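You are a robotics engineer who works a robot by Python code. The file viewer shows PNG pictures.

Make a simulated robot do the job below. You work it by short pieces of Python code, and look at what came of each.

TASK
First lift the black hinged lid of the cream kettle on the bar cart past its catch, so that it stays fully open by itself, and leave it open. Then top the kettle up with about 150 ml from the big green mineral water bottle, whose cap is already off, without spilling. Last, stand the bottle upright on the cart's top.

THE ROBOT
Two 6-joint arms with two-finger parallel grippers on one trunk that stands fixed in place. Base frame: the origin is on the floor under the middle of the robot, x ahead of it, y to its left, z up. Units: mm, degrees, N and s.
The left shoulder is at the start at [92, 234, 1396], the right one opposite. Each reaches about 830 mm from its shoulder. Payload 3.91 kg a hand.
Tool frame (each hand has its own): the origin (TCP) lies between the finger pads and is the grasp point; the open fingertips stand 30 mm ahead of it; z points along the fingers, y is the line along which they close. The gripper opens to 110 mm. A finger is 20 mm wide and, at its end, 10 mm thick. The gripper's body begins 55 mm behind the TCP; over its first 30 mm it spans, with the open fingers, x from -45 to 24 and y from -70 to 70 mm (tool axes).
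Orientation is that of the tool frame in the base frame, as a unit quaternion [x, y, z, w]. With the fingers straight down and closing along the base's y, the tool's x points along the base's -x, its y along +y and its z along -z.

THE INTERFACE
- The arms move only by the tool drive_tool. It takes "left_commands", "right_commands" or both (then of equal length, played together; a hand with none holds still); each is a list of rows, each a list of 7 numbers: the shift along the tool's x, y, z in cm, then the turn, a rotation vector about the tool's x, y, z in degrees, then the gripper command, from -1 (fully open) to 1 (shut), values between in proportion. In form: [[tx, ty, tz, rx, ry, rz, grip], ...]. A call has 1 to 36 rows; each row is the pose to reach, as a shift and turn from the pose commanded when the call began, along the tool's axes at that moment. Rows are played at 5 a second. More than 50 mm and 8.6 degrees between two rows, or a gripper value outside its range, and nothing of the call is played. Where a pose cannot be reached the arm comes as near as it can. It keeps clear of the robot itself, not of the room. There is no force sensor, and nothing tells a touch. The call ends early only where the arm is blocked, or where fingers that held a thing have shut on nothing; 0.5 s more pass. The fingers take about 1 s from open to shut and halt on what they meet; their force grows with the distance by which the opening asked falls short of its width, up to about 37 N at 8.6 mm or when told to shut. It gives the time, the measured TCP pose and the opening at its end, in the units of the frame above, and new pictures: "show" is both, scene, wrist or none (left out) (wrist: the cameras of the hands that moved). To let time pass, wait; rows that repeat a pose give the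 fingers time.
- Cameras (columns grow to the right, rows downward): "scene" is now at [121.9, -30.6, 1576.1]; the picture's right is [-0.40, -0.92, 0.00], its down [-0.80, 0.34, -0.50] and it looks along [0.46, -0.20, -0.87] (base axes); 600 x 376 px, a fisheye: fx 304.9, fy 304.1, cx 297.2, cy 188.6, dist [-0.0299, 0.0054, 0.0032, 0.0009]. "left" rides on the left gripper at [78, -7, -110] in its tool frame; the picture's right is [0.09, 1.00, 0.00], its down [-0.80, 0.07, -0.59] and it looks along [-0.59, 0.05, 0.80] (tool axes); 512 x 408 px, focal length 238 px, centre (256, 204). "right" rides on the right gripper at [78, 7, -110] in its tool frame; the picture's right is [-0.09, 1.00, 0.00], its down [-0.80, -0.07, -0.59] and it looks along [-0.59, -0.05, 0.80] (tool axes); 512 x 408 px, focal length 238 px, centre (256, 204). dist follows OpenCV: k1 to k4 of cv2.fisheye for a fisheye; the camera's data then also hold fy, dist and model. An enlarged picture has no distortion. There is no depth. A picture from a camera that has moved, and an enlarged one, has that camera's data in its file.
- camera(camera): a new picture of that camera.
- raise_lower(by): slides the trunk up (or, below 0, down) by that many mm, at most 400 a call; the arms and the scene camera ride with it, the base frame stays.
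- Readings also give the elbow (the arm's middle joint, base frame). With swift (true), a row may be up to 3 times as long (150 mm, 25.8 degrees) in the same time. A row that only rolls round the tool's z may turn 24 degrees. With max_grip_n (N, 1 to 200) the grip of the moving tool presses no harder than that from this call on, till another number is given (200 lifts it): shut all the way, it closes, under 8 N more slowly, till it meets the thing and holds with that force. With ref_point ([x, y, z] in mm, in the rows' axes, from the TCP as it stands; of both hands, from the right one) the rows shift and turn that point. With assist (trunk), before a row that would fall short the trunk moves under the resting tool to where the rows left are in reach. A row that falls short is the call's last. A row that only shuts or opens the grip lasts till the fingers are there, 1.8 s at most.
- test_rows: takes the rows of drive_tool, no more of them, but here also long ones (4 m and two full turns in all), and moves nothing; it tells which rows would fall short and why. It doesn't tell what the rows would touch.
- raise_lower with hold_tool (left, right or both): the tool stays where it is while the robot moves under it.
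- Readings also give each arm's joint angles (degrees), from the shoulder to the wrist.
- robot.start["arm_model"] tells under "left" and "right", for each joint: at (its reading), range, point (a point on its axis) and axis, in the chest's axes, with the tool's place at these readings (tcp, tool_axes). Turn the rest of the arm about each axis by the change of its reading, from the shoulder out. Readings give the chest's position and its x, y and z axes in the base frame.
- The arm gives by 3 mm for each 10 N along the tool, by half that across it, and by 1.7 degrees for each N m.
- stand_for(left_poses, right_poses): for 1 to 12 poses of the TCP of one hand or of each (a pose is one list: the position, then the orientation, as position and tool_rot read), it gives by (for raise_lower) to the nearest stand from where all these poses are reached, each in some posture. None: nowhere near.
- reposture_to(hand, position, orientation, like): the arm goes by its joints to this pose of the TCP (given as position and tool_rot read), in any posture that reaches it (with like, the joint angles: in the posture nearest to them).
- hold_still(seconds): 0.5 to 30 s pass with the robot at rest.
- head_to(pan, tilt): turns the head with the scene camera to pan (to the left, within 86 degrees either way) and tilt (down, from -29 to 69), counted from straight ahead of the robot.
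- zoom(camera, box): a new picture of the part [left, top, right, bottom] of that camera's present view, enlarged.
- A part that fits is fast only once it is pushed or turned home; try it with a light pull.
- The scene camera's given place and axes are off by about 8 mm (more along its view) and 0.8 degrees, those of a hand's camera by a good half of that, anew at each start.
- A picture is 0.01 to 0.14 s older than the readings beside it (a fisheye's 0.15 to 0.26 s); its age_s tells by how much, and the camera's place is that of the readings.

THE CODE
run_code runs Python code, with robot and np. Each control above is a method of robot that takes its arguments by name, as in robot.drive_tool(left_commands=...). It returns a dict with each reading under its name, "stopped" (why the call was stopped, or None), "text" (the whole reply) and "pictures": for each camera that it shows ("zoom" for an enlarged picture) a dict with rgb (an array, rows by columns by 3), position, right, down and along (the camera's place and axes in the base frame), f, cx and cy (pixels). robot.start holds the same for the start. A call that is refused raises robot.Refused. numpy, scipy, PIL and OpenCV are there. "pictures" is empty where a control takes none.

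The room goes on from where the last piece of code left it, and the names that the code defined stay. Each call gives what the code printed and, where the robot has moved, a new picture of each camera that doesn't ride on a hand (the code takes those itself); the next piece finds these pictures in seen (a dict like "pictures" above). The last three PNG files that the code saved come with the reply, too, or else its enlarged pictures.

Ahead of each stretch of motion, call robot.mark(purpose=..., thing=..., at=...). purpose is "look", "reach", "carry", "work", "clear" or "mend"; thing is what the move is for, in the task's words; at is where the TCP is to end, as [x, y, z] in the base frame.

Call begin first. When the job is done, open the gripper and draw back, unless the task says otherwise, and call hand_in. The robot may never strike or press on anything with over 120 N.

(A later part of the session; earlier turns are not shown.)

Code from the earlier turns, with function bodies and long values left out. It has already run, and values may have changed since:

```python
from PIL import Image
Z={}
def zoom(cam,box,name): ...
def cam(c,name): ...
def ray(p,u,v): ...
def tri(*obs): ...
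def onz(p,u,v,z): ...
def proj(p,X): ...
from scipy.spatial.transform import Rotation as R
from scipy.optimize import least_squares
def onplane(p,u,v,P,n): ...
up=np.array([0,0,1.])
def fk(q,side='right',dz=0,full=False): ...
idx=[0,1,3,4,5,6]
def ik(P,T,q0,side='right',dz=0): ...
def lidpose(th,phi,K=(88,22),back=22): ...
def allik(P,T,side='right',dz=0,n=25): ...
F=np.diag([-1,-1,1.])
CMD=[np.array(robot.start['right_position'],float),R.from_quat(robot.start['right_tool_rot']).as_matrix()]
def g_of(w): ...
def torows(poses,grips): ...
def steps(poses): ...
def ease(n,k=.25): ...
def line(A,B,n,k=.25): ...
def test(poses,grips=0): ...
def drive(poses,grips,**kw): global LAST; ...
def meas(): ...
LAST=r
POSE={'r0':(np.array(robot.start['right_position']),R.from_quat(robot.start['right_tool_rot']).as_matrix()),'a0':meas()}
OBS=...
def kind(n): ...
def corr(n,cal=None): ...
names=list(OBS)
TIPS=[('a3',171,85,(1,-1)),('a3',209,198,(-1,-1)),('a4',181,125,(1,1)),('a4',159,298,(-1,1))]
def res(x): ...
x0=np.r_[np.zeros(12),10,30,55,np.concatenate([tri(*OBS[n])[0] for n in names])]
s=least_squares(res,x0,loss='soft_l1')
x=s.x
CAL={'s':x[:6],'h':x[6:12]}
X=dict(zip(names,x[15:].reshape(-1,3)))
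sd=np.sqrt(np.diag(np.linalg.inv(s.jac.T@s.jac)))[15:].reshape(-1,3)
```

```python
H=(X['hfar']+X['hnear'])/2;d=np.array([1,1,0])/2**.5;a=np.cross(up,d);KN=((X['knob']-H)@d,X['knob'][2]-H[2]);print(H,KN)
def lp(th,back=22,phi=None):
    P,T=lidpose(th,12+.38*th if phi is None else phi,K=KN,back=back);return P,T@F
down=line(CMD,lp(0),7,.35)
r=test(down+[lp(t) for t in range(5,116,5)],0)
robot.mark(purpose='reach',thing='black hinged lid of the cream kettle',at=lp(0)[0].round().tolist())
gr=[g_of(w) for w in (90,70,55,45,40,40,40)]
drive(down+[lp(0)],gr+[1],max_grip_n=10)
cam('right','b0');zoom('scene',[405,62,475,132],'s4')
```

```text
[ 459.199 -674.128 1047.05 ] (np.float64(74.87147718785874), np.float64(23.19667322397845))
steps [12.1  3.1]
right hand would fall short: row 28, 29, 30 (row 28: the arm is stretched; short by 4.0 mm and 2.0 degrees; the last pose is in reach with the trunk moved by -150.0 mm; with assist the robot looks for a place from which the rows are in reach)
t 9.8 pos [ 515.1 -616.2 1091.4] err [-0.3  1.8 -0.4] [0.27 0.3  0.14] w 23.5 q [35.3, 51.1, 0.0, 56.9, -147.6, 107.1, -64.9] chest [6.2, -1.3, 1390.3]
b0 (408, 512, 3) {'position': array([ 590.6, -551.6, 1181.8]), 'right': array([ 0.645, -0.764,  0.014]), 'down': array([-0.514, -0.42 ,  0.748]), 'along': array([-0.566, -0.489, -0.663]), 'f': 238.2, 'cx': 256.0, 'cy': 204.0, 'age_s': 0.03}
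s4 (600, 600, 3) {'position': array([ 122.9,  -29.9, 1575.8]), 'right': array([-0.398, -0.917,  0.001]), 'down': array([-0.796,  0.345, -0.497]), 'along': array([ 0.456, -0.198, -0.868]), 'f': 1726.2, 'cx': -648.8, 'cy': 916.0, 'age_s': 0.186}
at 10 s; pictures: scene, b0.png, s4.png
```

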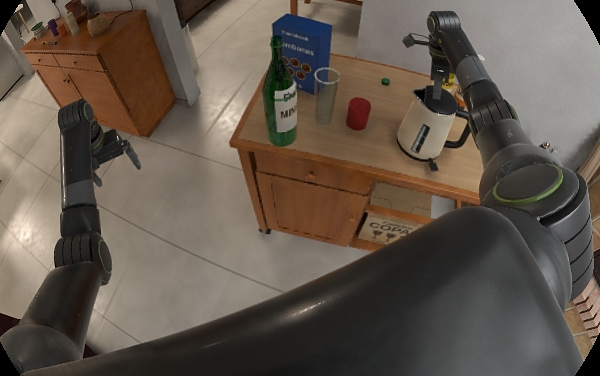

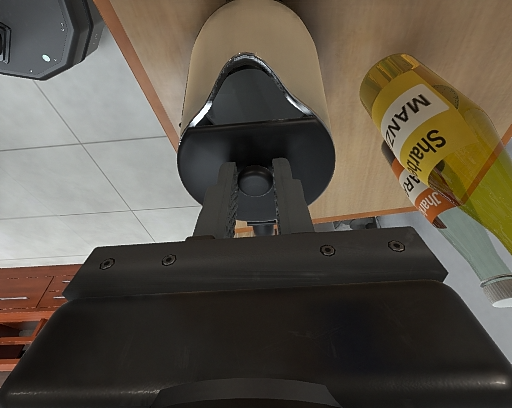

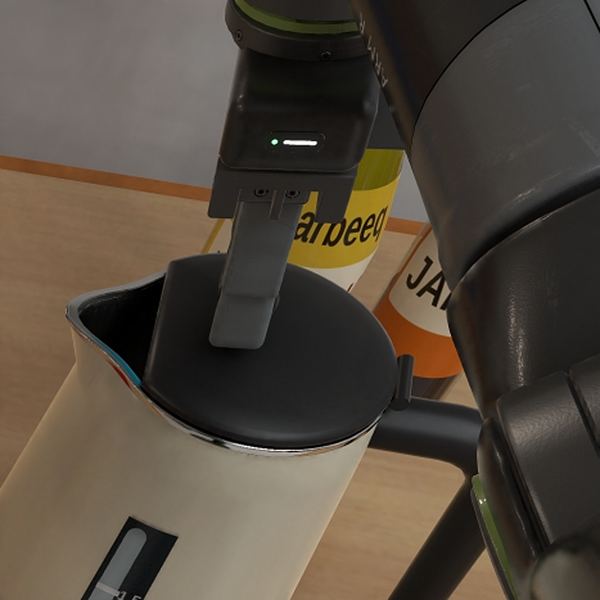

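```python
zoom('right',[215,140,305,220],'b1')
robot.mark(purpose='work',thing='black hinged lid of the cream kettle',at=lp(70)[0].round().tolist())
drive([lp(70*s) for s in ease(16,.25)],1)
cam('right','c0');zoom('right',[215,140,305,220],'c1');zoom('scene',[390,55,500,175],'s5')
```

```text
b1 (408, 512, 3) {'position': array([ 590.6, -551.6, 1181.8]), 'right': array([ 0.645, -0.764,  0.014]), 'down': array([-0.514, -0.42 ,  0.748]), 'along': array([-0.566, -0.489, -0.663]), 'f': 1215.0, 'cx': 235.6, 'cy': 326.4, 'age_s': 0.03}
t 13.3 pos [ 454.1 -678.9 1144.2] err [0.3 0.6 0.1] [ 0.36 -0.02  0.31] w 23.5 q [15.4, 74.1, 0.0, 50.0, -79.9, 86.2, -80.2] chest [4.6, -2.3, 1391.4]
c0 (408, 512, 3) {'position': array([ 465.3, -677.4, 1280.4]), 'right': array([ 0.655, -0.754, -0.05 ]), 'down': array([-0.749, -0.657,  0.086]), 'along': array([-0.097, -0.019, -0.995]), 'f': 238.2, 'cx': 256.0, 'cy': 204.0, 'age_s': 0.03}
c1 (408, 512, 3) {'position': array([ 465.3, -677.4, 1280.4]), 'right': array([ 0.655, -0.754, -0.05 ]), 'down': array([-0.749, -0.657,  0.086]), 'along': array([-0.097, -0.019, -0.995]), 'f': 1215.0, 'cx': 235.6, 'cy': 326.4, 'age_s': 0.03}
s5 (600, 600, 3) {'position': array([ 121.5,  -31.1, 1575.9]), 'right': array([-0.398, -0.917, -0.   ]), 'down': array([-0.796,  0.345, -0.497]), 'along': array([ 0.457, -0.198, -0.868]), 'f': 1068.4, 'cx': -337.2, 'cy': 633.9, 'age_s': 0.186}
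at 13 s; pictures: scene, c0.png, c1.png, s5.png
```

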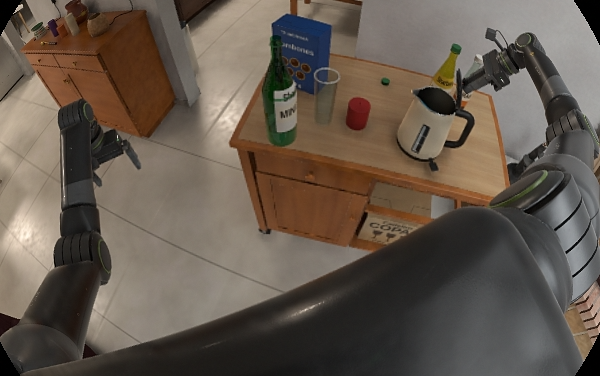

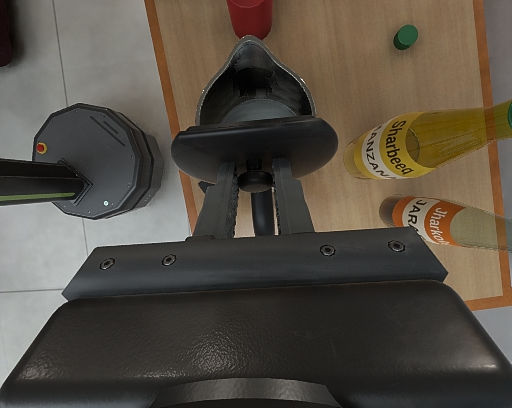

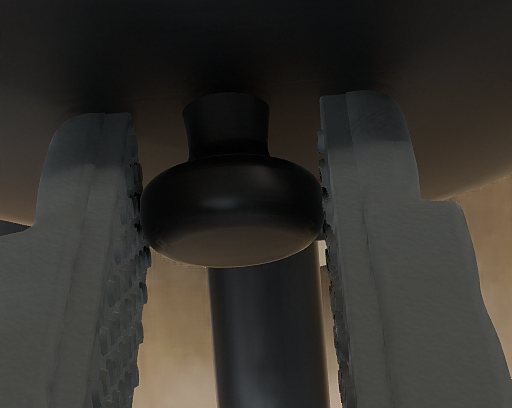

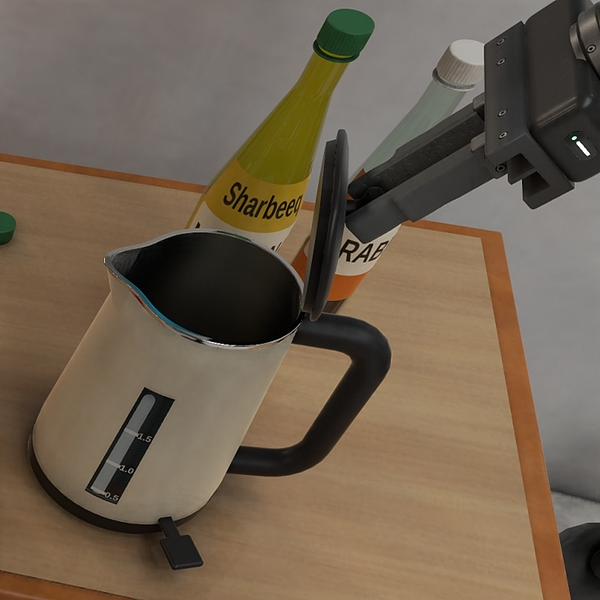

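```python
from PIL import ImageDraw
def overlay(n,pts,out=None,lines=(),col=(255,0,0)):
    im=Image.fromarray(Z[n]['rgb']);dr=ImageDraw.Draw(im);c=corr(n)
    for p in pts:
        u,v=proj(c,p);dr.ellipse([u-2,v-2,u+2,v+2],outline=col)
    for L in lines:
        dr.line([tuple(x) for x in proj(c,np.array(L))],fill=col)
    im.save((out or n)+'.png')
def lidpts(th):
    Rm=R.from_rotvec(-a*np.radians(th));return [H+Rm.apply(X[k]-H) for k in('lidfar','lidnear','knob')]
robot.mark(purpose='work',thing='black hinged lid of the cream kettle',at=lp(88,phi=43)[0].round().tolist())
drive([lp(70+18*s,phi=38.6+4.4*s) for s in ease(6,.3)],1,max_grip_n=3)
cam('right','d0');zoom('scene',[390,55,500,175],'s6')
kp=[X[k] for k in('spout','hfar','hnear','g1','g2','g3','g4','sw')]
overlay('s6',kp+lidpts(88));overlay('d0',kp[:1]+lidpts(88))
```

```text
t 14.8 pos [ 435.5 -700.1 1139.9] err [ 1.8 -0.4  1.7] [ 0.18 -0.44  0.21] w 23.7 q [16.4, 73.1, 0.0, 34.7, -66.8, 89.3, -95.2] chest [5.9, -1.3, 1392.1]
d0 (408, 512, 3) {'position': array([ 423.3, -721. , 1274.2]), 'right': array([ 0.662, -0.747, -0.061]), 'down': array([-0.746, -0.649, -0.154]), 'along': array([ 0.075,  0.147, -0.986]), 'f': 238.2, 'cx': 256.0, 'cy': 204.0, 'age_s': 0.03}
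s6 (600, 600, 3) {'position': array([ 122.1,  -30.5, 1576. ]), 'right': array([-0.398, -0.918,  0.   ]), 'down': array([-0.796,  0.345, -0.497]), 'along': array([ 0.456, -0.198, -0.868]), 'f': 1068.4, 'cx': -337.2, 'cy': 633.9, 'age_s': 0.186}
at 15 s; pictures: scene, s6.png, d0.png
```

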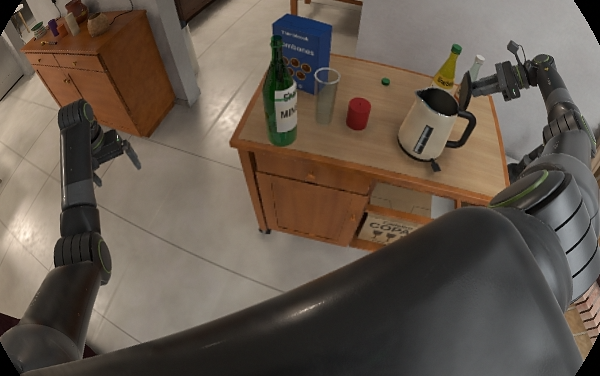

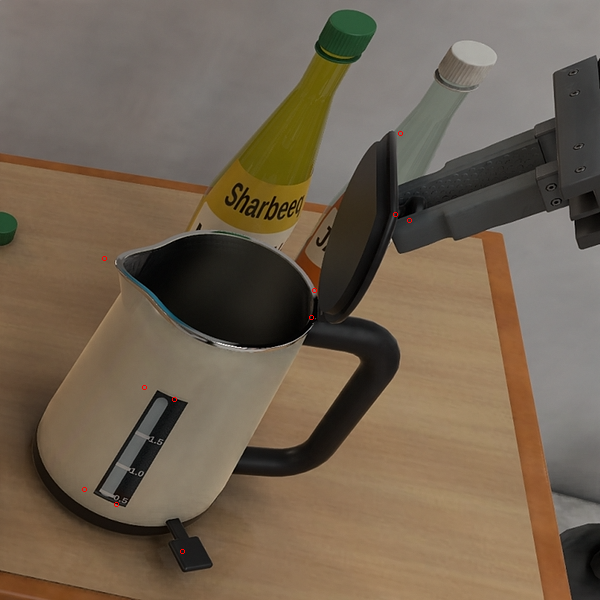

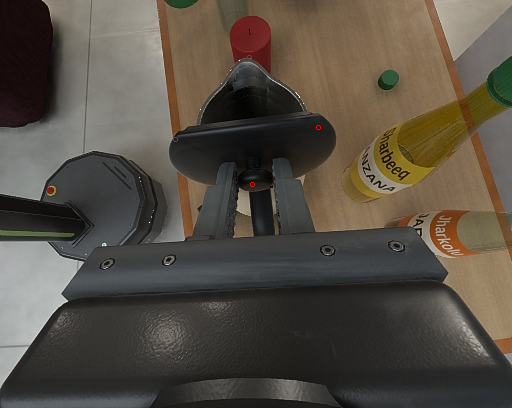

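```python
zoom('scene',[408,65,478,135],'s7');zoom('scene',[392,115,452,175],'s8');zoom('right',[160,45,350,205],'d1')
```

```text
s7 (600, 600, 3) {'position': array([ 122.1,  -30.5, 1576. ]), 'right': array([-0.398, -0.918,  0.   ]), 'down': array([-0.796,  0.345, -0.497]), 'along': array([ 0.456, -0.198, -0.868]), 'f': 1712.9, 'cx': -662.2, 'cy': 892.9, 'age_s': 0.186}
s8 (600, 600, 3) {'position': array([ 122.1,  -30.5, 1576. ]), 'right': array([-0.398, -0.918,  0.   ]), 'down': array([-0.796,  0.345, -0.497]), 'along': array([ 0.456, -0.198, -0.868]), 'f': 2238.2, 'cx': -705.2, 'cy': 658.8, 'age_s': 0.186}
d1 (408, 512, 3) {'position': array([ 423.3, -721. , 1274.2]), 'right': array([ 0.662, -0.747, -0.061]), 'down': array([-0.746, -0.649, -0.154]), 'along': array([ 0.075,  0.147, -0.986]), 'f': 607.5, 'cx': 258.6, 'cy': 405.4, 'age_s': 0.03}
at 15 s; pictures: s7.png, s8.png, d1.png
```

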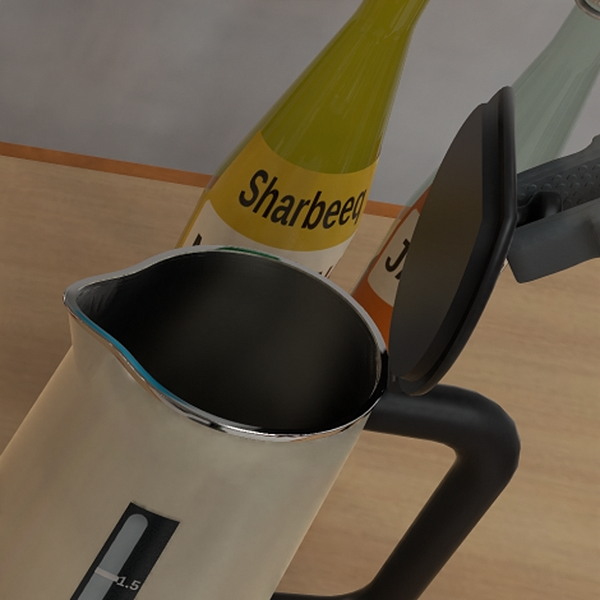

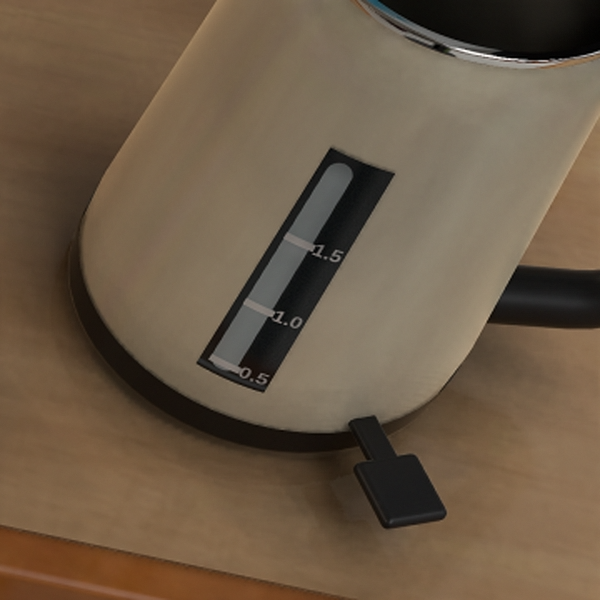

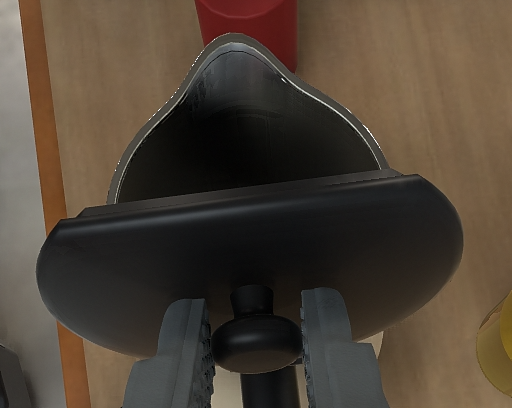

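```python
C0=H+62*d;C0[2]=851
def kpt(k,x):
    p=X[k]
    if k in('lidfar','lidnear','knob'):p=H+R.from_rotvec(-a*np.radians(x[6])).apply(p-H)
    return C0+x[:3]+R.from_rotvec(np.radians(x[3:6])).apply(p-C0)
def fitk(obs,th0=80):
    Cs={o[1]:corr(o[1]) for o in obs}
    def f(x):
        out=[]
        for k,n,u,v in obs:
            c,dd=ray(Cs[n],u,v);out.append(np.cross(dd,kpt(k,x)-c))
        return np.concatenate(out)
    s=least_squares(f,np.r_[np.zeros(6),th0]);print(s.x.round(1),np.linalg.norm(s.fun.reshape(-1,3),axis=1).round(1));return s.x
xk=fitk([('g1','s8',332,148),('g2','s8',395,173),('g3','s8',196,363),('g4','s8',263,393),('sw','s8',401,489),('spout','s7',65,297),('spout','d1',231,34),('lidfar','d1',417,176),('lidnear','d1',60,222),('lidfar','s7',507,87),('lidnear','s7',512,220),('knob','d1',257,343)])
```

```text
[-2.9  1.   2.9  1.3 -0.9  2.6 80.4] [0.4 0.5 0.4 0.6 1.  1.8 2.1 1.7 2.  1.5 2.4 1. ]
at 15 s; pictures: none, as the robot has not moved
```

```python
robot.mark(purpose='work',thing='black hinged lid of the cream kettle',at=lp(81,phi=40)[0].round().tolist())
ps=[lp(88-7*s,phi=43-3*s) for s in ease(4,.4)]
drive(ps+[ps[-1]],[1]*4+[g_of(50)])
cam('right','e0');zoom('scene',[390,55,500,175],'s9')
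overlay('s9',kp+lidpts(80));overlay('e0',kp[:1]+lidpts(80))
```

```text
t 16.7 pos [ 442.1 -692.9 1139.3] err [ 1.  -0.6 -1.9] [0.06 0.07 0.11] w 49.9 q [14.5, 73.9, 0.0, 41.4, -69.7, 86.8, -89.7] chest [5.2, -3.4, 1390.1]
e0 (408, 512, 3) {'position': array([ 437.1, -707.2, 1274.9]), 'right': array([ 0.658, -0.75 , -0.059]), 'down': array([-0.752, -0.654, -0.076]), 'along': array([ 0.018,  0.095, -0.995]), 'f': 238.2, 'cx': 256.0, 'cy': 204.0, 'age_s': 0.03}
s9 (600, 600, 3) {'position': array([ 122.3,  -32.1, 1575.8]), 'right': array([-0.398, -0.917, -0.   ]), 'down': array([-0.796,  0.345, -0.497]), 'along': array([ 0.456, -0.197, -0.868]), 'f': 1068.4, 'cx': -337.2, 'cy': 633.9, 'age_s': 0.185}
at 17 s; pictures: scene, s9.png, e0.png
```

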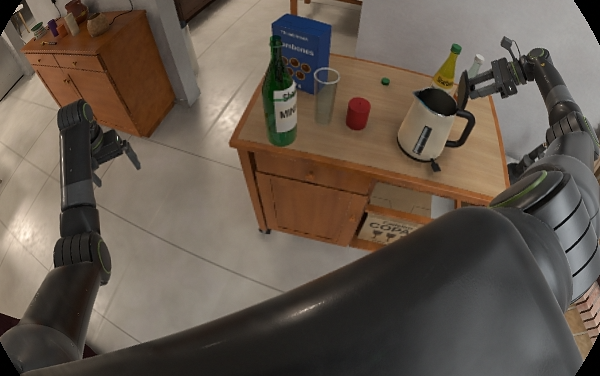

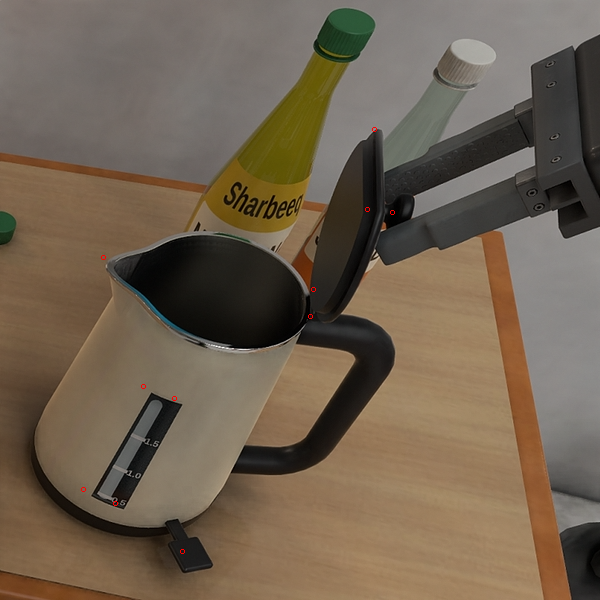

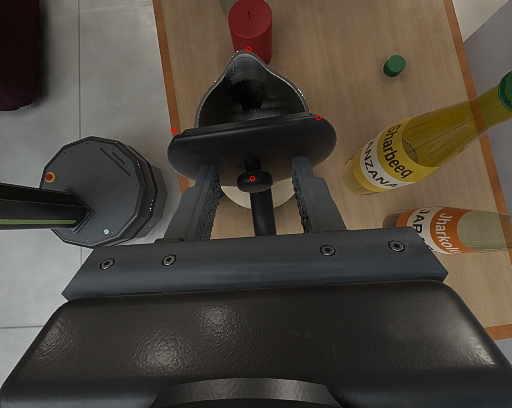

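```python
zoom('right',[185,0,335,130],'e1');zoom('right',[365,40,425,90],'e2');zoom('scene',[408,65,478,135],'s10')
```

```text
e1 (408, 512, 3) {'position': array([ 437.1, -707.2, 1274.9]), 'right': array([ 0.658, -0.75 , -0.059]), 'down': array([-0.752, -0.654, -0.076]), 'along': array([ 0.018,  0.095, -0.995]), 'f': 747.7, 'cx': 243.4, 'cy': 640.2, 'age_s': 0.03}
e2 (408, 512, 3) {'position': array([ 437.1, -707.2, 1274.9]), 'right': array([ 0.658, -0.75 , -0.059]), 'down': array([-0.752, -0.654, -0.076]), 'along': array([ 0.018,  0.095, -0.995]), 'f': 1944.0, 'cx': -878.2, 'cy': 1338.2, 'age_s': 0.03}
s10 (600, 600, 3) {'position': array([ 122.3,  -32.1, 1575.8]), 'right': array([-0.398, -0.917, -0.   ]), 'down': array([-0.796,  0.345, -0.497]), 'along': array([ 0.456, -0.197, -0.868]), 'f': 1712.9, 'cx': -662.2, 'cy': 892.9, 'age_s': 0.185}
at 17 s; pictures: e1.png, e2.png, s10.png
```

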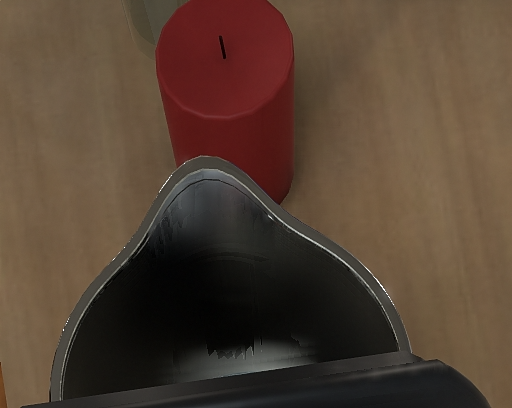

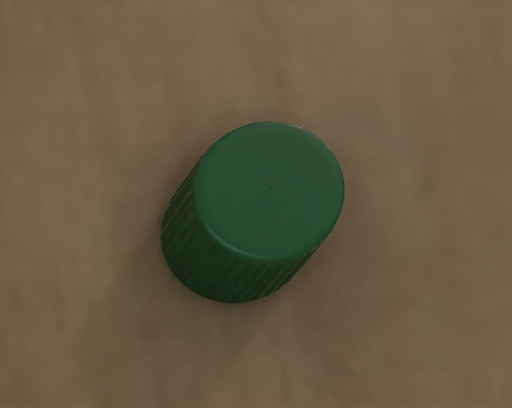

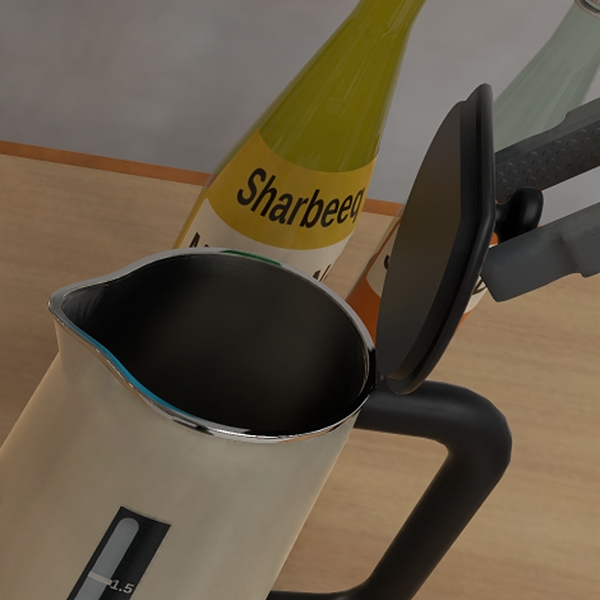

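```python
zoom('scene',[335,62,400,132],'s11');zoom('scene',[257,100,307,150],'s12');zoom('scene',[253,55,303,105],'s13')
```

```text
s11 (600, 600, 3) {'position': array([ 122.3,  -32.1, 1575.8]), 'right': array([-0.398, -0.917, -0.   ]), 'down': array([-0.796,  0.345, -0.497]), 'along': array([ 0.456, -0.197, -0.868]), 'f': 2169.6, 'cx': -246.9, 'cy': 1010.8, 'age_s': 0.185}
s12 (600, 600, 3) {'position': array([ 122.3,  -32.1, 1575.8]), 'right': array([-0.398, -0.917, -0.   ]), 'down': array([-0.796,  0.345, -0.497]), 'along': array([ 0.456, -0.197, -0.868]), 'f': 2238.2, 'cx': 416.3, 'cy': 781.3, 'age_s': 0.185}
s13 (600, 600, 3) {'position': array([ 122.3,  -32.1, 1575.8]), 'right': array([-0.398, -0.917, -0.   ]), 'down': array([-0.796,  0.345, -0.497]), 'along': array([ 0.456, -0.197, -0.868]), 'f': 2238.2, 'cx': 452.8, 'cy': 1150.3, 'age_s': 0.185}
at 17 s; pictures: s11.png, s12.png, s13.png
```

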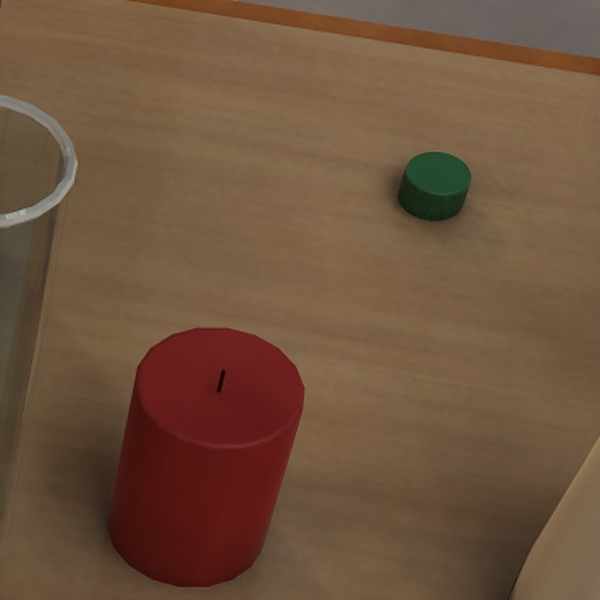

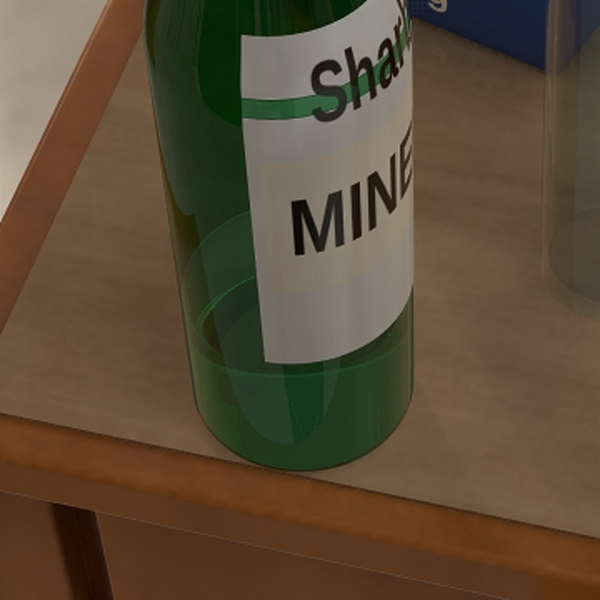

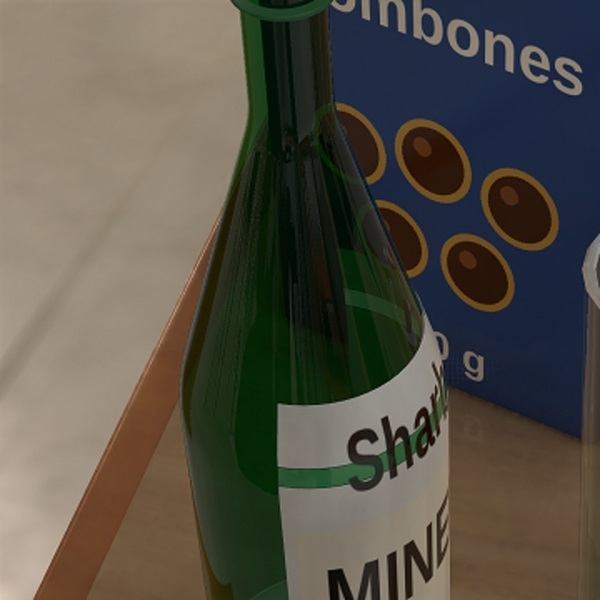

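```python
OBS['gcap']=[('s11',438,173),('r1',285,361),('e2',270,188)]
OBS['wick']=[('s11',219,391),('r3',112,249),('e1',224,58)]
OBS['lab']=[('s12',265,362),('r5',324,143),('z5',247,468)]
names=list(OBS)
x0=np.r_[x[:15],np.concatenate([tri(*[(corr(o[0]),o[1],o[2]) for o in OBS[n]])[0] for n in names])]
s=least_squares(res,x0,loss='soft_l1');x=s.x;CAL={'s':x[:6],'h':x[6:12]};X=dict(zip(names,x[15:].reshape(-1,3)))
print(CAL,x[12:15],np.sqrt(np.mean(s.fun**2)),np.abs(s.fun).max())
for n in names:print(n,X[n].round(1))
ZT=X['NL'][2]
def circ(c,r,n=72,T=np.eye(3)):
    t=np.linspace(0,2*np.pi,n+1);return np.array(c)+np.c_[r*np.cos(t),r*np.sin(t),0*t]@T.T
def fitcirc(obs,z):
    Pp=np.array([onz(corr(n),u,v,z)[:2] for n,u,v in obs])
    s=least_squares(lambda y:np.linalg.norm(Pp-y[:2],axis=1)-y[2],np.r_[Pp.mean(0),40]);return s.x.round(1),s.fun.round(1)
print('rim',fitcirc([('s10',215,248),('s10',290,265),('s10',350,308),('s10',377,365),('s10',345,423),('s10',270,443),('s10',200,427),('e1',52,375),('e1',75,305),('e1',405,330),('e1',375,280)],1044))
print('spout',tri((corr('s10'),50,302),(corr('e1'),203,156)))
def rz(n,u,v,B):
    c,dd=ray(corr(n),u,v);t=((B-c[:2])@dd[:2])/(dd[:2]@dd[:2]);p=c+t*dd;return np.linalg.norm(p[:2]-B),p[2]-ZT
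sil=[('s12',196,400),('s12',172,240),('s12',152,100),('s12',414,385),('s12',414,240),('s12',414,100),('r5',134,150),('r5',165,290),('r5',322,105),('r5',405,305)]
s_=least_squares(lambda y:[rz(*o,y[:2])[0]-y[2] for o in sil],[700,-230,44]);print('bottle sil',s_.x,s_.fun)
print('base',fitcirc([('s12',200,415),('s12',235,453),('s12',300,471),('s12',365,455),('s12',405,415)],ZT+2),fitcirc([('r5',137,112),('r5',175,68),('r5',235,48),('r5',290,65),('r5',315,92)],ZT+2))
B=s_.x[:2];RB=s_.x[2]
for o in [('z4',270,172),('z4',224,174),('z4',317,171),('z4',235,280),('z4',324,280),('z4',241,355),('z4',328,345),('z4',214,450),('z4',372,450),('s13',247,120),('s13',224,205),('s13',200,300),('s13',187,355),('s13',181,400),('s13',335,115),('s13',380,215),('s13',422,310),('s13',447,380)]:print(o,np.round(rz(*o,B),1))
```

```text
{'s': array([ 0.187,  0.013,  0.855,  0.21 , -2.149, -2.746]), 'h': array([-0.294, -0.398,  0.181,  2.991, -1.159, -4.86 ])} [ 9.603 29.551 55.46 ] 0.4275771045025892 1.8898984706181317
knob [ 512.2 -621.2 1070.8]
hfar [ 469.1 -683.9 1047.7]
hnear [ 449.3 -664.1 1047.7]
lidfar [ 561.6 -629.7 1049.1]
lidnear [ 504.3 -571.2 1049. ]
spout [ 559.9 -573.1 1044.5]
NR [ 185.4 -800.9  852.5]
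FR [  586.6 -1124.7   852.5]
NL [ 748.3 -103.7  852.5]
jar [ 575.  -883.4 1109.8]
sw [ 392.9 -597.8  877.5]
gcap [ 793.  -692.9  863.5]
wick [ 655.8 -476.9  930.3]
g1 [ 475.3 -567.   996.8]
g2 [ 456.5 -579.4  997.2]
g3 [ 471.7 -557.1  885.5]
g4 [ 449.1 -571.4  886.1]
lab [ 660.6 -205.7  924. ]
rim (array([ 499. , -630.5,   60.3]), array([-0.1,  0.8, -0.6, -0.5,  0.3,  1.4, -0.8, -0.9,  0.5, -0. ,  0. ]))
spout (array([ 553.6, -570.8, 1044.8]), [1.1, 1.1])
bottle sil [ 697.469 -233.975   45.678] [-0.056  0.328  0.267 -0.485  0.241  0.841 -0.444 -0.123 -0.848  0.28 ]
base (array([ 700.1, -234.4,   45.5]), array([ 0.1, -0.2,  0. ,  0.1, -0.1])) (array([ 698.9, -234. ,   44.4]), array([ 0. , -0.3,  0.6, -0.7,  0.3]))
('z4', 270, 172) [  0.1 356.6]
('z4', 224, 174) [ 12.9 356.9]
('z4', 317, 171) [ 13.  356.3]
('z4', 235, 280) [ 12.6 325.1]
('z4', 324, 280) [ 13.3 323.5]
('z4', 241, 355) [ 12.9 300.9]
('z4', 328, 345) [ 13.4 302.5]
('z4', 214, 450) [ 24.1 269.2]
('z4', 372, 450) [ 25.3 265.8]
('s13', 247, 120) [ 13.6 298.5]
('s13', 224, 205) [ 23.3 270.1]
('s13', 200, 300) [ 34.5 236.1]
('s13', 187, 355) [ 41.1 215.2]
('s13', 181, 400) [ 45.1 197.1]
('s13', 335, 115) [ 12.9 298.4]
('s13', 380, 215) [ 25.2 263.1]
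('s13', 422, 310) [ 37.7 226.9]
('s13', 447, 380) [ 45.7 198.3]
at 17 s; pictures: none, as the robot has not moved
```

```python
import cv2
ZT=851.5;B=np.array([698.5,-234.2]);RB=45.5
def enh(n,box=None,sc=2,gain=1,out=None):
    im=Z[n]['rgb'].astype(np.float32)
    if box: im=im[box[1]:box[3],box[0]:box[2]]
    im=cv2.resize(im,None,fx=sc,fy=sc,interpolation=cv2.INTER_CUBIC)
    Image.fromarray(np.clip(im*gain,0,255).astype(np.uint8)).save((out or n+'e')+'.png')
enh('s12',[150,180,450,480],3,2.8);enh('r5',[110,20,420,320],3,2.8)
def oncyl(n,u,v,Bc,r,far=False):
    c,dd=ray(corr(n),u,v);w=c[:2]-Bc;A=dd[:2]@dd[:2];b=w@dd[:2];D=b*b-A*(w@w-r*r)
    t=(-b+(1 if far else -1)*np.sqrt(max(D,0)))/A;return c+t*dd-[0,0,ZT]
print(oncyl('s12',290,375,B,44.5),oncyl('s12',250,210,B,44.5,True),oncyl('s12',265,362,B,45.8),oncyl('s12',241,35,B,45.8),oncyl('r5',255,123,B,44.5))
print('glass base',fitcirc([('z2',402,462),('z2',415,478),('z2',438,484),('z2',462,476),('r3',175,237),('r3',197,219),('r3',217,235)],ZT))
G=np.array([703,-383.]);print('glass top',rz('z2',457,265,G),rz('z2',403,265,G),rz('z2',511,265,G))
bb=onz(corr('z2'),402,353,ZT);print('box corner',onz(corr('s12'),547,72,ZT))
bc=onz(corr('s12'),547,72,ZT)[:2];hb=rz('z2',428,76,bc);print(hb)
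for uv in [(428,76),(222,6),(484,12)]:print(onz(corr('z2'),*uv,ZT+hb[1]))
print('yellow cap',tri((corr('s9'),350,20),(corr('a5'),480,205)))
```

```text
[ 658.583 -214.53    62.969] [ 742.959 -232.301   64.493] [ 662.237 -206.224   70.646] [ 660.538 -208.577  228.847] [ 654.001 -233.841   63.135]
glass base (array([ 706.6, -379.7,   27.4]), array([ 0.2, -1.2, -1.4, -0.5, -0.2,  2.3,  0.8]))
glass top (np.float64(3.061914585960978), np.float64(190.0671127103485)) (np.float64(39.452520526538066), np.float64(188.57487717473418)) (np.float64(32.8801549869515), np.float64(194.5748398012861))
box corner [ 826.  -408.   851.5]
(np.float64(6.281923414018591), np.float64(247.374171867649))
[ 823.  -413.5 1098.9]
[ 962.2 -316.8 1098.9]
[ 875.8 -484.6 1098.9]
yellow cap (array([ 608.8, -775.9, 1140.8]), [0.4, 0.4])
at 17 s; pictures: s12e.png, r5e.png
```

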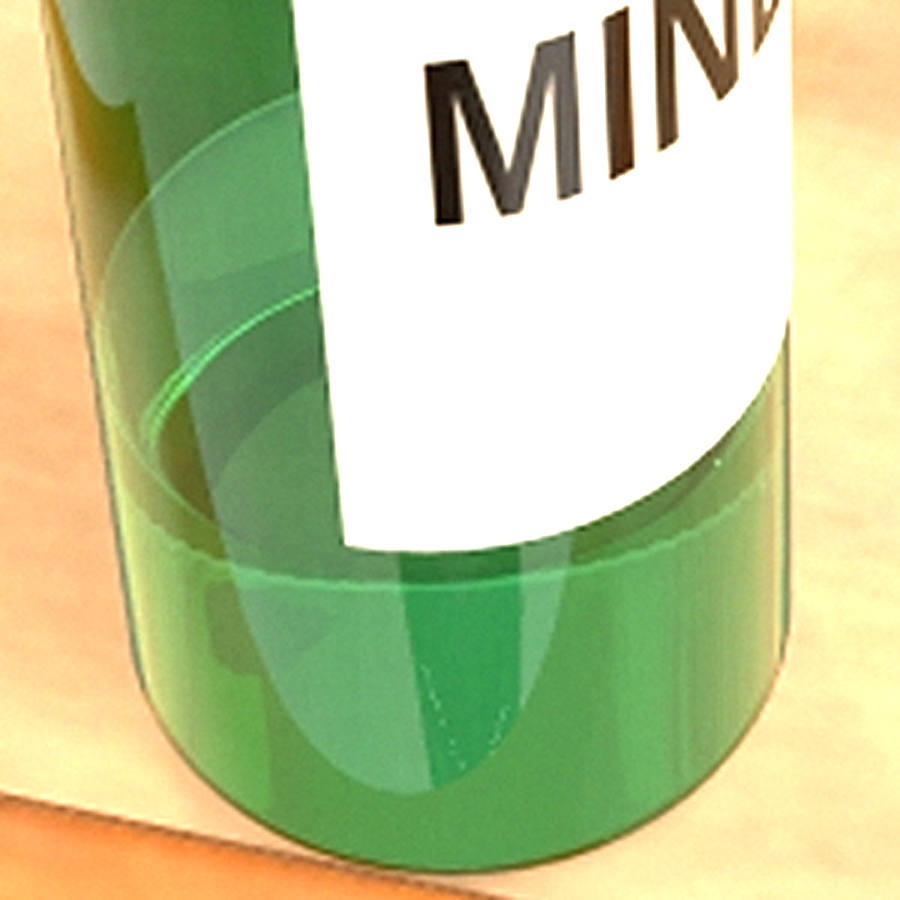

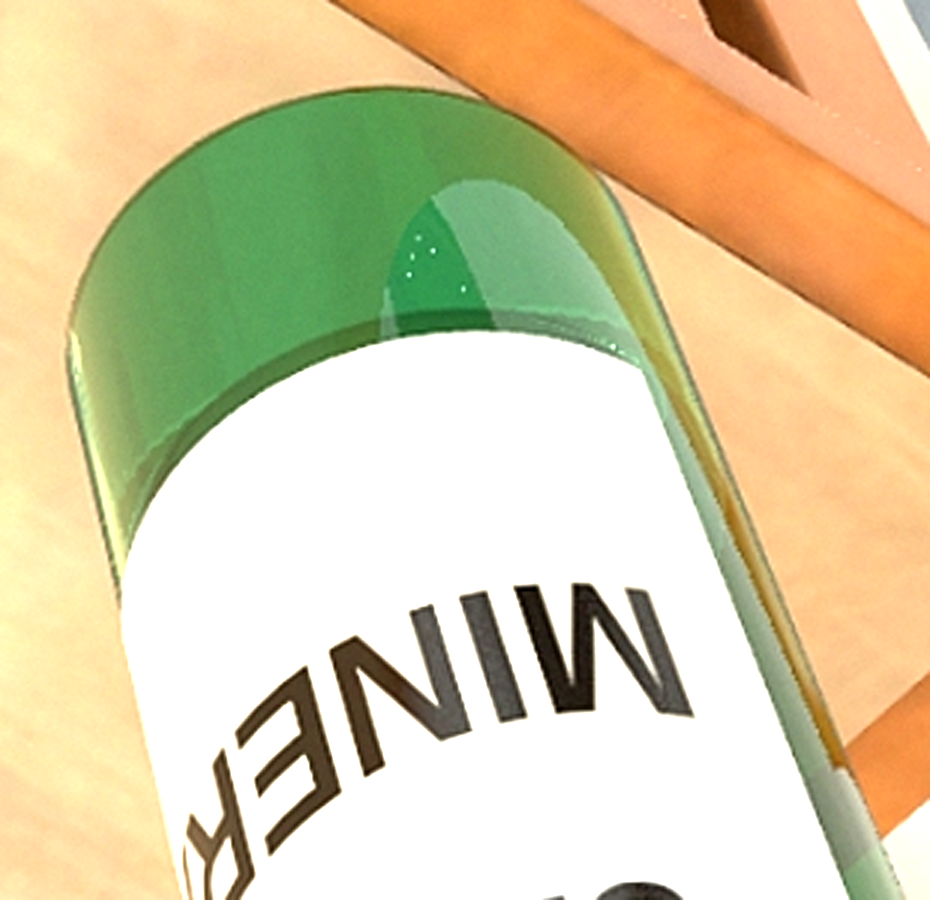

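```python
PZ=np.array([2,196,205,215,227,236,263,270,300,356.]);PR=np.array([45.5,45.5,43.8,41.1,37.5,34.6,25.6,23.4,13,13])
def seg(r,h):
    h=np.clip(h/r,-1,1);return r*r*(np.pi-np.arccos(h)+h*np.sqrt(1-h*h))
def vol(tilt,head=0,wall=1.,PZ=PZ,PR=PR):
    z=np.linspace(PZ[0],PZ[-1],800);r=np.interp(z,PZ,PR)-wall;t=np.radians(tilt)
    lev=PZ[-1]*np.cos(t)-r[-1]*np.sin(t)+head
    return np.trapezoid(seg(r,(lev-z*np.cos(t))/np.sin(t)),z)/1000
if not hasattr(np,'trapezoid'):np.trapezoid=np.trapz
print('full',vol(.01),'V0',np.pi*44.5**2*61.5/1000)
for t in np.arange(84,99,1.):print(t,[round(vol(t,h)) for h in (0,1,2,4,6)])
```

```text
full 1543.3912665016721 V0 382.60003941467806
84.0 [1015, 1038, 1061, 1107, 1152]
85.0 [929, 952, 976, 1023, 1070]
86.0 [840, 864, 888, 936, 984]
87.0 [750, 774, 798, 847, 895]
88.0 [660, 684, 708, 756, 805]
89.0 [571, 594, 618, 666, 715]
90.0 [484, 506, 529, 576, 624]
91.0 [399, 421, 443, 489, 536]
92.0 [318, 339, 360, 404, 449]
93.0 [243, 262, 281, 323, 366]
94.0 [174, 191, 209, 247, 288]
95.0 [114, 129, 145, 178, 215]
96.0 [70, 81, 93, 120, 152]
97.0 [41, 49, 58, 79, 103]
98.0 [23, 28, 35, 50, 68]
at 17 s; pictures: none, as the robot has not moved
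```

```python
KC=np.array([499,-630.5,1044.5]);HG=135;HB=356
def side(yaw,pitch):
    y_,p_=np.radians([yaw,pitch]);z=np.array([np.cos(y_)*np.cos(p_),np.sin(y_)*np.cos(p_),-np.sin(p_)]);y=np.array([np.sin(y_),-np.cos(y_),0]);return np.c_[np.cross(y,z),y,z]
def pour(tilt,yaw,pitch,h=22,before=20,roll=0):
    y_=np.radians(yaw);ax=np.array([np.cos(y_),np.sin(y_),0]);p=np.array([np.sin(y_),-np.cos(y_),0])
    Rt=R.from_rotvec(ax*np.radians(tilt)).as_matrix()
    lip=KC-before*p+[0,0,h]
    return lip-Rt@(up*(HB-HG)+13*p),Rt@side(yaw+roll,pitch)
print(LAST['right_joint angles'])
for pitch in (0,10,20):
  for yaw in (10,0,-15,-30):
    S=allik(np.r_[B,ZT+HG],side(yaw,pitch),n=10);print('grasp',pitch,yaw,[s[idx].round().astype(int).tolist() for s in S])
for pitch in (0,15):
  for yaw in (0,-15):
    for tilt in (45,93):
      S=allik(*pour(tilt,yaw,pitch,h=22 if tilt>80 else 150),n=10);print('pour',pitch,yaw,tilt,[(s[idx].round().astype(int).tolist(),fk(s,full=True)[2][3].round().tolist()) for s in S])
```

```text
[14.5, 73.9, 0.0, 41.4, -69.7, 86.8, -89.7]
grasp 0 10 [[22, 7, 54, -25, 17, -148], [22, 7, 54, 155, -17, 32]]
grasp 0 0 [[22, 3, 55, 17, 14, 168], [22, 3, 55, -163, -14, -12]]
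grasp 0 -15 [[24, -2, 52, -123, -26, -54], [24, -2, 52, 57, 26, 126]]
grasp 0 -30 [[30, -5, 43, 67, 44, 117], [30, -5, 43, -113, -44, -63]]
grasp 10 10 [[21, 7, 62, -102, 9, -72], [21, 7, 62, 78, -9, 108]]
grasp 10 0 [[21, 4, 63, 142, 5, 43]]
grasp 10 -15 [[23, -2, 61, -81, -21, -96], [23, -2, 61, 99, 21, 84]]
grasp 10 -30 [[28, -5, 53, -90, -39, -86], [28, -5, 53, 90, 39, 94]]
grasp 20 10 [[22, 8, 68, 30, -20, 157], [22, 8, 68, -150, 20, -23]]
grasp 20 0 [[21, 4, 69, -6, -20, -169]]
grasp 20 -15 [[23, -1, 66, -46, -28, -130], [23, -1, 66, 134, 28, 50]]
grasp 20 -30 [[28, -5, 59, 113, 41, 72], [28, -5, 59, -67, -41, -108]]
pour 0 0 45 [([-12, 34, 94, -150, -8, 49], [25.0, -431.0, 1106.0]), ([-12, 34, 94, 30, 8, -131], [25.0, -431.0, 1106.0])]
pour 0 0 93 [([-13, 30, 108, -34, -6, -23], [19.0, -410.0, 1094.0]), ([-13, 30, 108, 146, 6, 157], [19.0, -410.0, 1094.0])]
pour 0 -15 45 [([-4, 27, 91, -73, -15, -35], [75.0, -391.0, 1078.0])]
pour 0 -15 93 [([-2, 21, 101, -44, -21, -23], [88.0, -361.0, 1065.0])]
pour 15 0 45 [([-12, 42, 95, -64, 10, -30], [30.0, -470.0, 1136.0]), ([-12, 42, 95, 116, -10, 151], [30.0, -470.0, 1136.0])]
pour 15 0 93 [([-12, 38, 102, 145, -12, 165], [26.0, -448.0, 1119.0]), ([-12, 38, 102, -35, 12, -15], [26.0, -448.0, 1118.0])]
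pour 15 -15 45 [([-5, 35, 95, 4, -11, -103], [71.0, -433.0, 1103.0])]
pour 15 -15 93 [([-3, 29, 98, 164, 5, 138], [80.0, -405.0, 1085.0]), ([-3, 29, 98, -15, -5, -43], [81.0, -405.0, 1085.0])]
at 17 s; pictures: none, as the robot has not moved
```

```python
from scipy.interpolate import CubicSpline,PchipInterpolator
YG=22.
def spl(W,n,k=.25,extra=None,wt=None):
    W=np.array(W,float);L=np.linalg.norm(np.diff(W,axis=0),axis=1) if wt is None else np.array(wt,float)
    t=np.r_[0,np.cumsum(L)];t/=t[-1];s=ease(n,k)
    return CubicSpline(t,W,bc_type='natural')(s),(PchipInterpolator(t,np.array(extra,float))(s) if extra is not None else None)
TG=side(YG,0);PG=np.r_[B,ZT+HG];PRE=PG-105*TG[:,2]
print(np.degrees(R.from_matrix(side(45,49).T@CMD[1]).magnitude()))
Pp,E=spl([CMD[0],[421,-709,1178],[385,-630,1185],[430,-450,1100],[540,-305,1000],PRE],24,.22,extra=[[45,49],[45,47],[42,38],[32,17],[23,2],[YG,0]],wt=[90,110,200,200,90])
path=[(p,side(*e)) for p,e in zip(Pp,E)]
gr=[g_of(w) for w in np.interp(np.arange(24),[0,7,15],[50,50,110])]
r=test(path+line(path[-1],(PG,TG),6),0)
q=LAST['right_joint angles']
for p in path:
    q,e=ik(*p,q);tip=p[0]+30*p[1][:,2];print(p[0].round(),q[idx].round(),round(e,1),'tip d,a,z',((tip-H)@d).round(),((tip-H)@a).round(),tip[2].round())
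for yaw in (15,22):
  for tilt in (60,93):
    print(yaw,tilt,ik(*pour(tilt,yaw,0,h=22 if tilt>80 else 110),q))
```

```text
7.079150054098868e-15
steps [42.2  4.6]
right hand would fall short: row 9, 10 (row 9: the arm can't take that pose from this posture; short by 21.0 mm and 2.0 degrees; another posture of the arm reaches the last pose; with assist the robot looks for a place from which the rows are in reach)
[ 440. -694. 1143.] [ 18.  73.  38. -72.  88. -91.] 0.0 tip d,a,z -7.0 -1.0 1120.0
[ 439. -698. 1148.] [ 18.  73.  37. -73.  89. -92.] 0.0 tip d,a,z -11.0 -2.0 1125.0
[ 435. -704. 1156.] [ 20.  74.  35. -73.  91. -93.] 0.0 tip d,a,z -18.0 -4.0 1133.0
[ 430. -710. 1166.] [ 21.  75.  33. -73.  92. -94.] 0.0 tip d,a,z -26.0 -5.0 1144.0
[ 422. -710. 1177.] [ 17.  77.  35. -68.  92. -93.] 0.0 tip d,a,z -31.0 1.0 1155.0
[ 409. -694. 1185.] [  4.  81.  46. -54.  85. -90.] 0.0 tip d,a,z -29.0 21.0 1164.0
[ 395. -666. 1188.] [-13.  87.  59. -35.  73. -92.] 0.0 tip d,a,z -17.0 50.0 1168.0
[ 385. -632. 1185.] [ -33.   96.   71.  -11.   61. -103.] 0.0 tip d,a,z 1.0 81.0 1167.0
[ 382. -598. 1178.] [ -53.  107.   79.   20.   55. -124.] 1.8 tip d,a,z 24.0 107.0 1161.0
[ 385. -564. 1165.] [ -55.  107.   87.   29.   50. -133.] 1.2 tip d,a,z 51.0 128.0 1150.0
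[ 394. -531. 1150.] [ -66.  116.   93.   54.   53. -152.] 5.4 tip d,a,z 82.0 144.0 1136.0
[ 406. -498. 1131.] [ -66.  118.  101.   65.   49. -163.] 24.2 tip d,a,z 114.0 157.0 1120.0
[ 422. -466. 1111.] [ -66.  121.  108.   77.   47. -172.] 49.0 tip d,a,z 149.0 168.0 1101.0
[ 439. -434. 1089.] [ -66.  127.  110.   83.   47. -172.] 77.9 tip d,a,z 184.0 177.0 1081.0
[ 457. -403. 1067.] [ -66.  135.  112.   91.   48. -172.] 108.4 tip d,a,z 218.0 185.0 1061.0
[ 476. -373. 1046.] [ -66.  144.  114.  102.   49. -172.] 136.7 tip d,a,z 253.0 192.0 1041.0
[ 497. -346. 1027.] [ -66.  147.  115.  106.   51. -172.] 162.6 tip d,a,z 286.0 195.0 1024.0
[ 519. -323. 1011.] [ -66.  147.  115.  106.   52. -172.] 189.0 tip d,a,z 318.0 196.0 1009.0
[ 542. -304.  999.] [ -66.  147.  115.  106.   53. -172.] 212.8 tip d,a,z 348.0 192.0 998.0
[ 563. -291.  993.] [ -66.  147.  114.  106.   54. -172.] 230.4 tip d,a,z 372.0 186.0 992.0
[ 579. -283.  990.] [ -66.  147.  114.  105.   55. -172.] 243.0 tip d,a,z 389.0 180.0 989.0
[ 591. -278.  988.] [ -66.  147.  114.  105.   55. -172.] 251.7 tip d,a,z 402.0 175.0 988.0
[ 599. -275.  987.] [ -66.  147.  113.  105.   55. -172.] 256.9 tip d,a,z 409.0 172.0 987.0
[ 601. -274.  986.] [ -66.  147.  113.  105.   56. -172.] 258.6 tip d,a,z 411.0 171.0 986.0
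15 60 (array([ -66.   ,  124.967,    0.   ,  119.419,  106.266,   52.332, -131.154]), np.float64(136.59228418832677))
15 93 (array([ -66.   ,  127.365,    0.   ,  122.66 ,  108.558,   57.805, -100.728]), np.float64(111.67207906371091))
22 60 (array([ -66.   ,  115.81 ,    0.   ,  117.429,   90.55 ,   48.615, -127.618]), np.float64(128.87012308166004))
22 93 (array([-66.   , 116.757,   0.   , 120.558,  92.075,  52.696, -97.664]), np.float64(102.97642603225121))
at 17 s; pictures: scene
```

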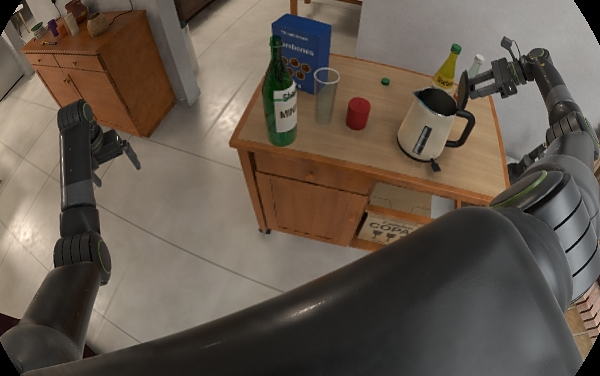

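```python
from scipy.spatial import cKDTree
H2=np.array([456.,-677,1047.5]);d2=np.array([np.cos(np.radians(47.6)),np.sin(np.radians(47.6)),0]);a2=np.cross(up,d2)
r80=np.cos(np.radians(80))*d2+np.sin(np.radians(80))*up;n80=np.cross(r80,a2)
lid=[H2+r80*rr+a2*aa+n80*nn for rr in np.arange(0,106,4) for aa in np.arange(-60,61,4) for nn in(-8,4) if (rr-63)**2+aa**2<61**2]
knob=[H2+r80*(75+12*np.cos(t))+a2*12*np.sin(t)+n80*nn for t in np.linspace(0,6.28,16) for nn in(18,28)]
def cyl(c,r,z0,z1,r1=None):
    zs=np.arange(z0,z1+1,4.);return np.vstack([circ([c[0],c[1],z],np.interp(z,[z0,z1],[r,r1 or r]),48) for z in zs])
OB={'lid':np.array(lid),'knob':np.array(knob),'kettle':np.vstack([cyl(KC,76,852,1045,60),cyl(KC+66*d2,8,1005,1045,16),[H2-d2*s-up*8 for s in range(0,60,4)]]),'glass':cyl([706,-381],28,852,1042,37),'candle':cyl([656,-477],33,852,940),'yellow':cyl([609,-776],42,852,1145,18),
'box':np.array([[823+(962-823)*s,-413+96*s,z] for s in np.linspace(0,1,30) for z in range(852,1101,8)]+[[823+53*s,-413-71*s,z] for s in np.linspace(0,1,15) for z in range(852,1101,8)])}
TR={k:cKDTree(v) for k,v in OB.items()}
def box(x0,x1,y0,y1,z0,z1,st=6):
    return np.array(np.meshgrid(*[np.linspace(l,h,max(2,int((h-l)/st)+1)) for l,h in((x0,x1),(y0,y1),(z0,z1))])).reshape(3,-1).T
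def handpts(w): return np.vstack([box(-10,10,w/2,w/2+14,-55,30),box(-10,10,-w/2-14,-w/2,-55,30),box(-45,30,-72,72,-130,-55,10),box(-45,45,-45,45,-240,-130,12),box(30,100,-25,35,-140,-95,10)])
def clear(p,w,extra=None):
    pts=handpts(w) if extra is None else np.vstack([handpts(w),extra]);pts=p[0]+pts@p[1].T
    return {k:int(t.query(pts)[0].min()) for k,t in TR.items()}
Pp,E=spl([CMD[0],[428,-706,1180],[425,-615,1212],[485,-450,1140],[550,-308,1012],PRE],24,.22,extra=[[45,49],[41,49],[28,43],[20,24],[21,4],[YG,0]],wt=[85,115,200,200,85])
path=[(p,side(*e)) for p,e in zip(Pp,E)];ws=np.interp(np.arange(24),[0,8,16],[50,50,110])
r=test(path+line(path[-1],(PG,TG),6),0)
q=LAST['right_joint angles']
for p,w in zip(path,ws):
    q,e=ik(*p,q);print(p[0].round(),q[idx].round(),round(e,1),{k:v for k,v in clear(p,w).items() if v<90})
print(ik(PG,TG,q),clear((PG,TG),110))
for yaw in (15,22):
  for tilt in (60,93):
    print(yaw,tilt,ik(*pour(tilt,yaw,0,h=22 if tilt>80 else 110),q))
```

```text
steps [39.9  5.4]
right hand would fall short: row 8, 9, 10, 11, 12, 13 (row 8: the arm can't take that pose from this posture; short by 32.0 mm and 4.0 degrees; another posture of the arm reaches the last pose; with assist the robot looks for a place from which the rows are in reach)
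[ 440. -694. 1143.] [ 17.  73.  38. -72.  88. -91.] 0.0 {'lid': 4, 'knob': 13, 'kettle': 71}
[ 439. -697. 1148.] [ 18.  73.  37. -72.  89. -91.] 0.0 {'lid': 8, 'knob': 11, 'kettle': 77}
[ 436. -703. 1156.] [ 18.  74.  36. -72.  89. -91.] 0.0 {'lid': 15, 'knob': 9, 'kettle': 86}
[ 432. -708. 1167.] [ 17.  76.  37. -70.  89. -90.] 0.0 {'lid': 22, 'knob': 15}
[ 428. -706. 1181.] [ 12.  79.  43. -65.  86. -85.] 0.0 {'lid': 26, 'knob': 26}
[ 424. -686. 1195.] [ -2.  85.  56. -52.  74. -79.] 0.0 {'lid': 27, 'knob': 30}
[ 423. -655. 1206.] [-23.  97.  70. -28.  55. -81.] 0.0 {'lid': 30, 'knob': 40}
[ 425. -619. 1212.] [-39. 107.  77.  -1.  45. -94.] 13.1 {'lid': 34, 'knob': 57}
[ 431. -584. 1211.] [-39. 107.  84.   2.  38. -95.] 22.3 {'lid': 44, 'knob': 80}
[ 440. -553. 1204.] [ -39.  107.   92.   12.   28. -103.] 21.1 {'lid': 58, 'knob': 83}
[ 452. -523. 1191.] [ -41.  107.  101.   34.   19. -124.] 8.8 {'lid': 44, 'knob': 84}
[ 465. -494. 1174.] [-27.  90. 106. -37.  10. -64.] 0.0 {'lid': 45}
[ 478. -466. 1153.] [-18.  75. 108. -85.  15. -26.] 0.0 {'lid': 61}
[ 490. -438. 1130.] [-14.  63. 108. -99.  19. -22.] 0.0 {'lid': 79, 'kettle': 83}
[ 500. -409. 1104.] [ -11.   52.  107. -103.   21.  -28.] 0.0 {'kettle': 83}
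[ 510. -381. 1078.] [  -9.   42.  104. -100.   21.  -40.] 0.0 {}
[ 520. -354. 1053.] [ -7.  33. 100. -91.  20. -57.] 0.0 {}
[ 533. -329. 1031.] [ -5.  26.  94. -80.  21. -75.] 0.0 {'glass': 82}
[ 549. -309. 1013.] [ -2.  21.  88. -69.  22. -91.] 0.0 {'glass': 69}
[ 566. -294. 1001.] [   1.   19.   83.  -62.   24. -101.] 0.0 {'glass': 57}
[ 581. -285.  994.] [   3.   17.   78.  -58.   25. -107.] 0.0 {'glass': 48}
[ 592. -278.  990.] [   5.   16.   75.  -55.   26. -111.] 0.0 {'glass': 43}
[ 599. -275.  987.] [   7.   15.   73.  -54.   27. -113.] 0.0 {'glass': 40}
[ 601. -274.  986.] [   7.   15.   72.  -53.   27. -114.] 0.0 {'glass': 40}
(array([  24.6  ,   11.046,    0.   ,   48.643,  -45.358,   29.019, -126.383]), np.float64(1.4543724776007587e-13)) {'lid': 275, 'knob': 323, 'kettle': 195, 'glass': 31, 'candle': 104, 'yellow': 390, 'box': 143}
15 60 (array([-20.718,  40.365,   0.   ,  98.275,  -8.208,  20.046, -73.901]), np.float64(2.107366218493627e-11))
15 93 (array([-23.197,  42.514,   0.   , 107.92 ,  -3.558,  12.483, -43.821]), np.float64(6.452726192100894e-14))
22 60 (array([-23.371,  44.867,   0.   ,  95.632,  -9.51 ,  29.911, -69.876]), np.float64(2.956917616969944e-13))
22 93 (array([-27.096,  48.244,   0.   , 105.614,  -2.864,  22.843, -40.984]), np.float64(4.825567655402311e-13))
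at 17 s; pictures: scene
```

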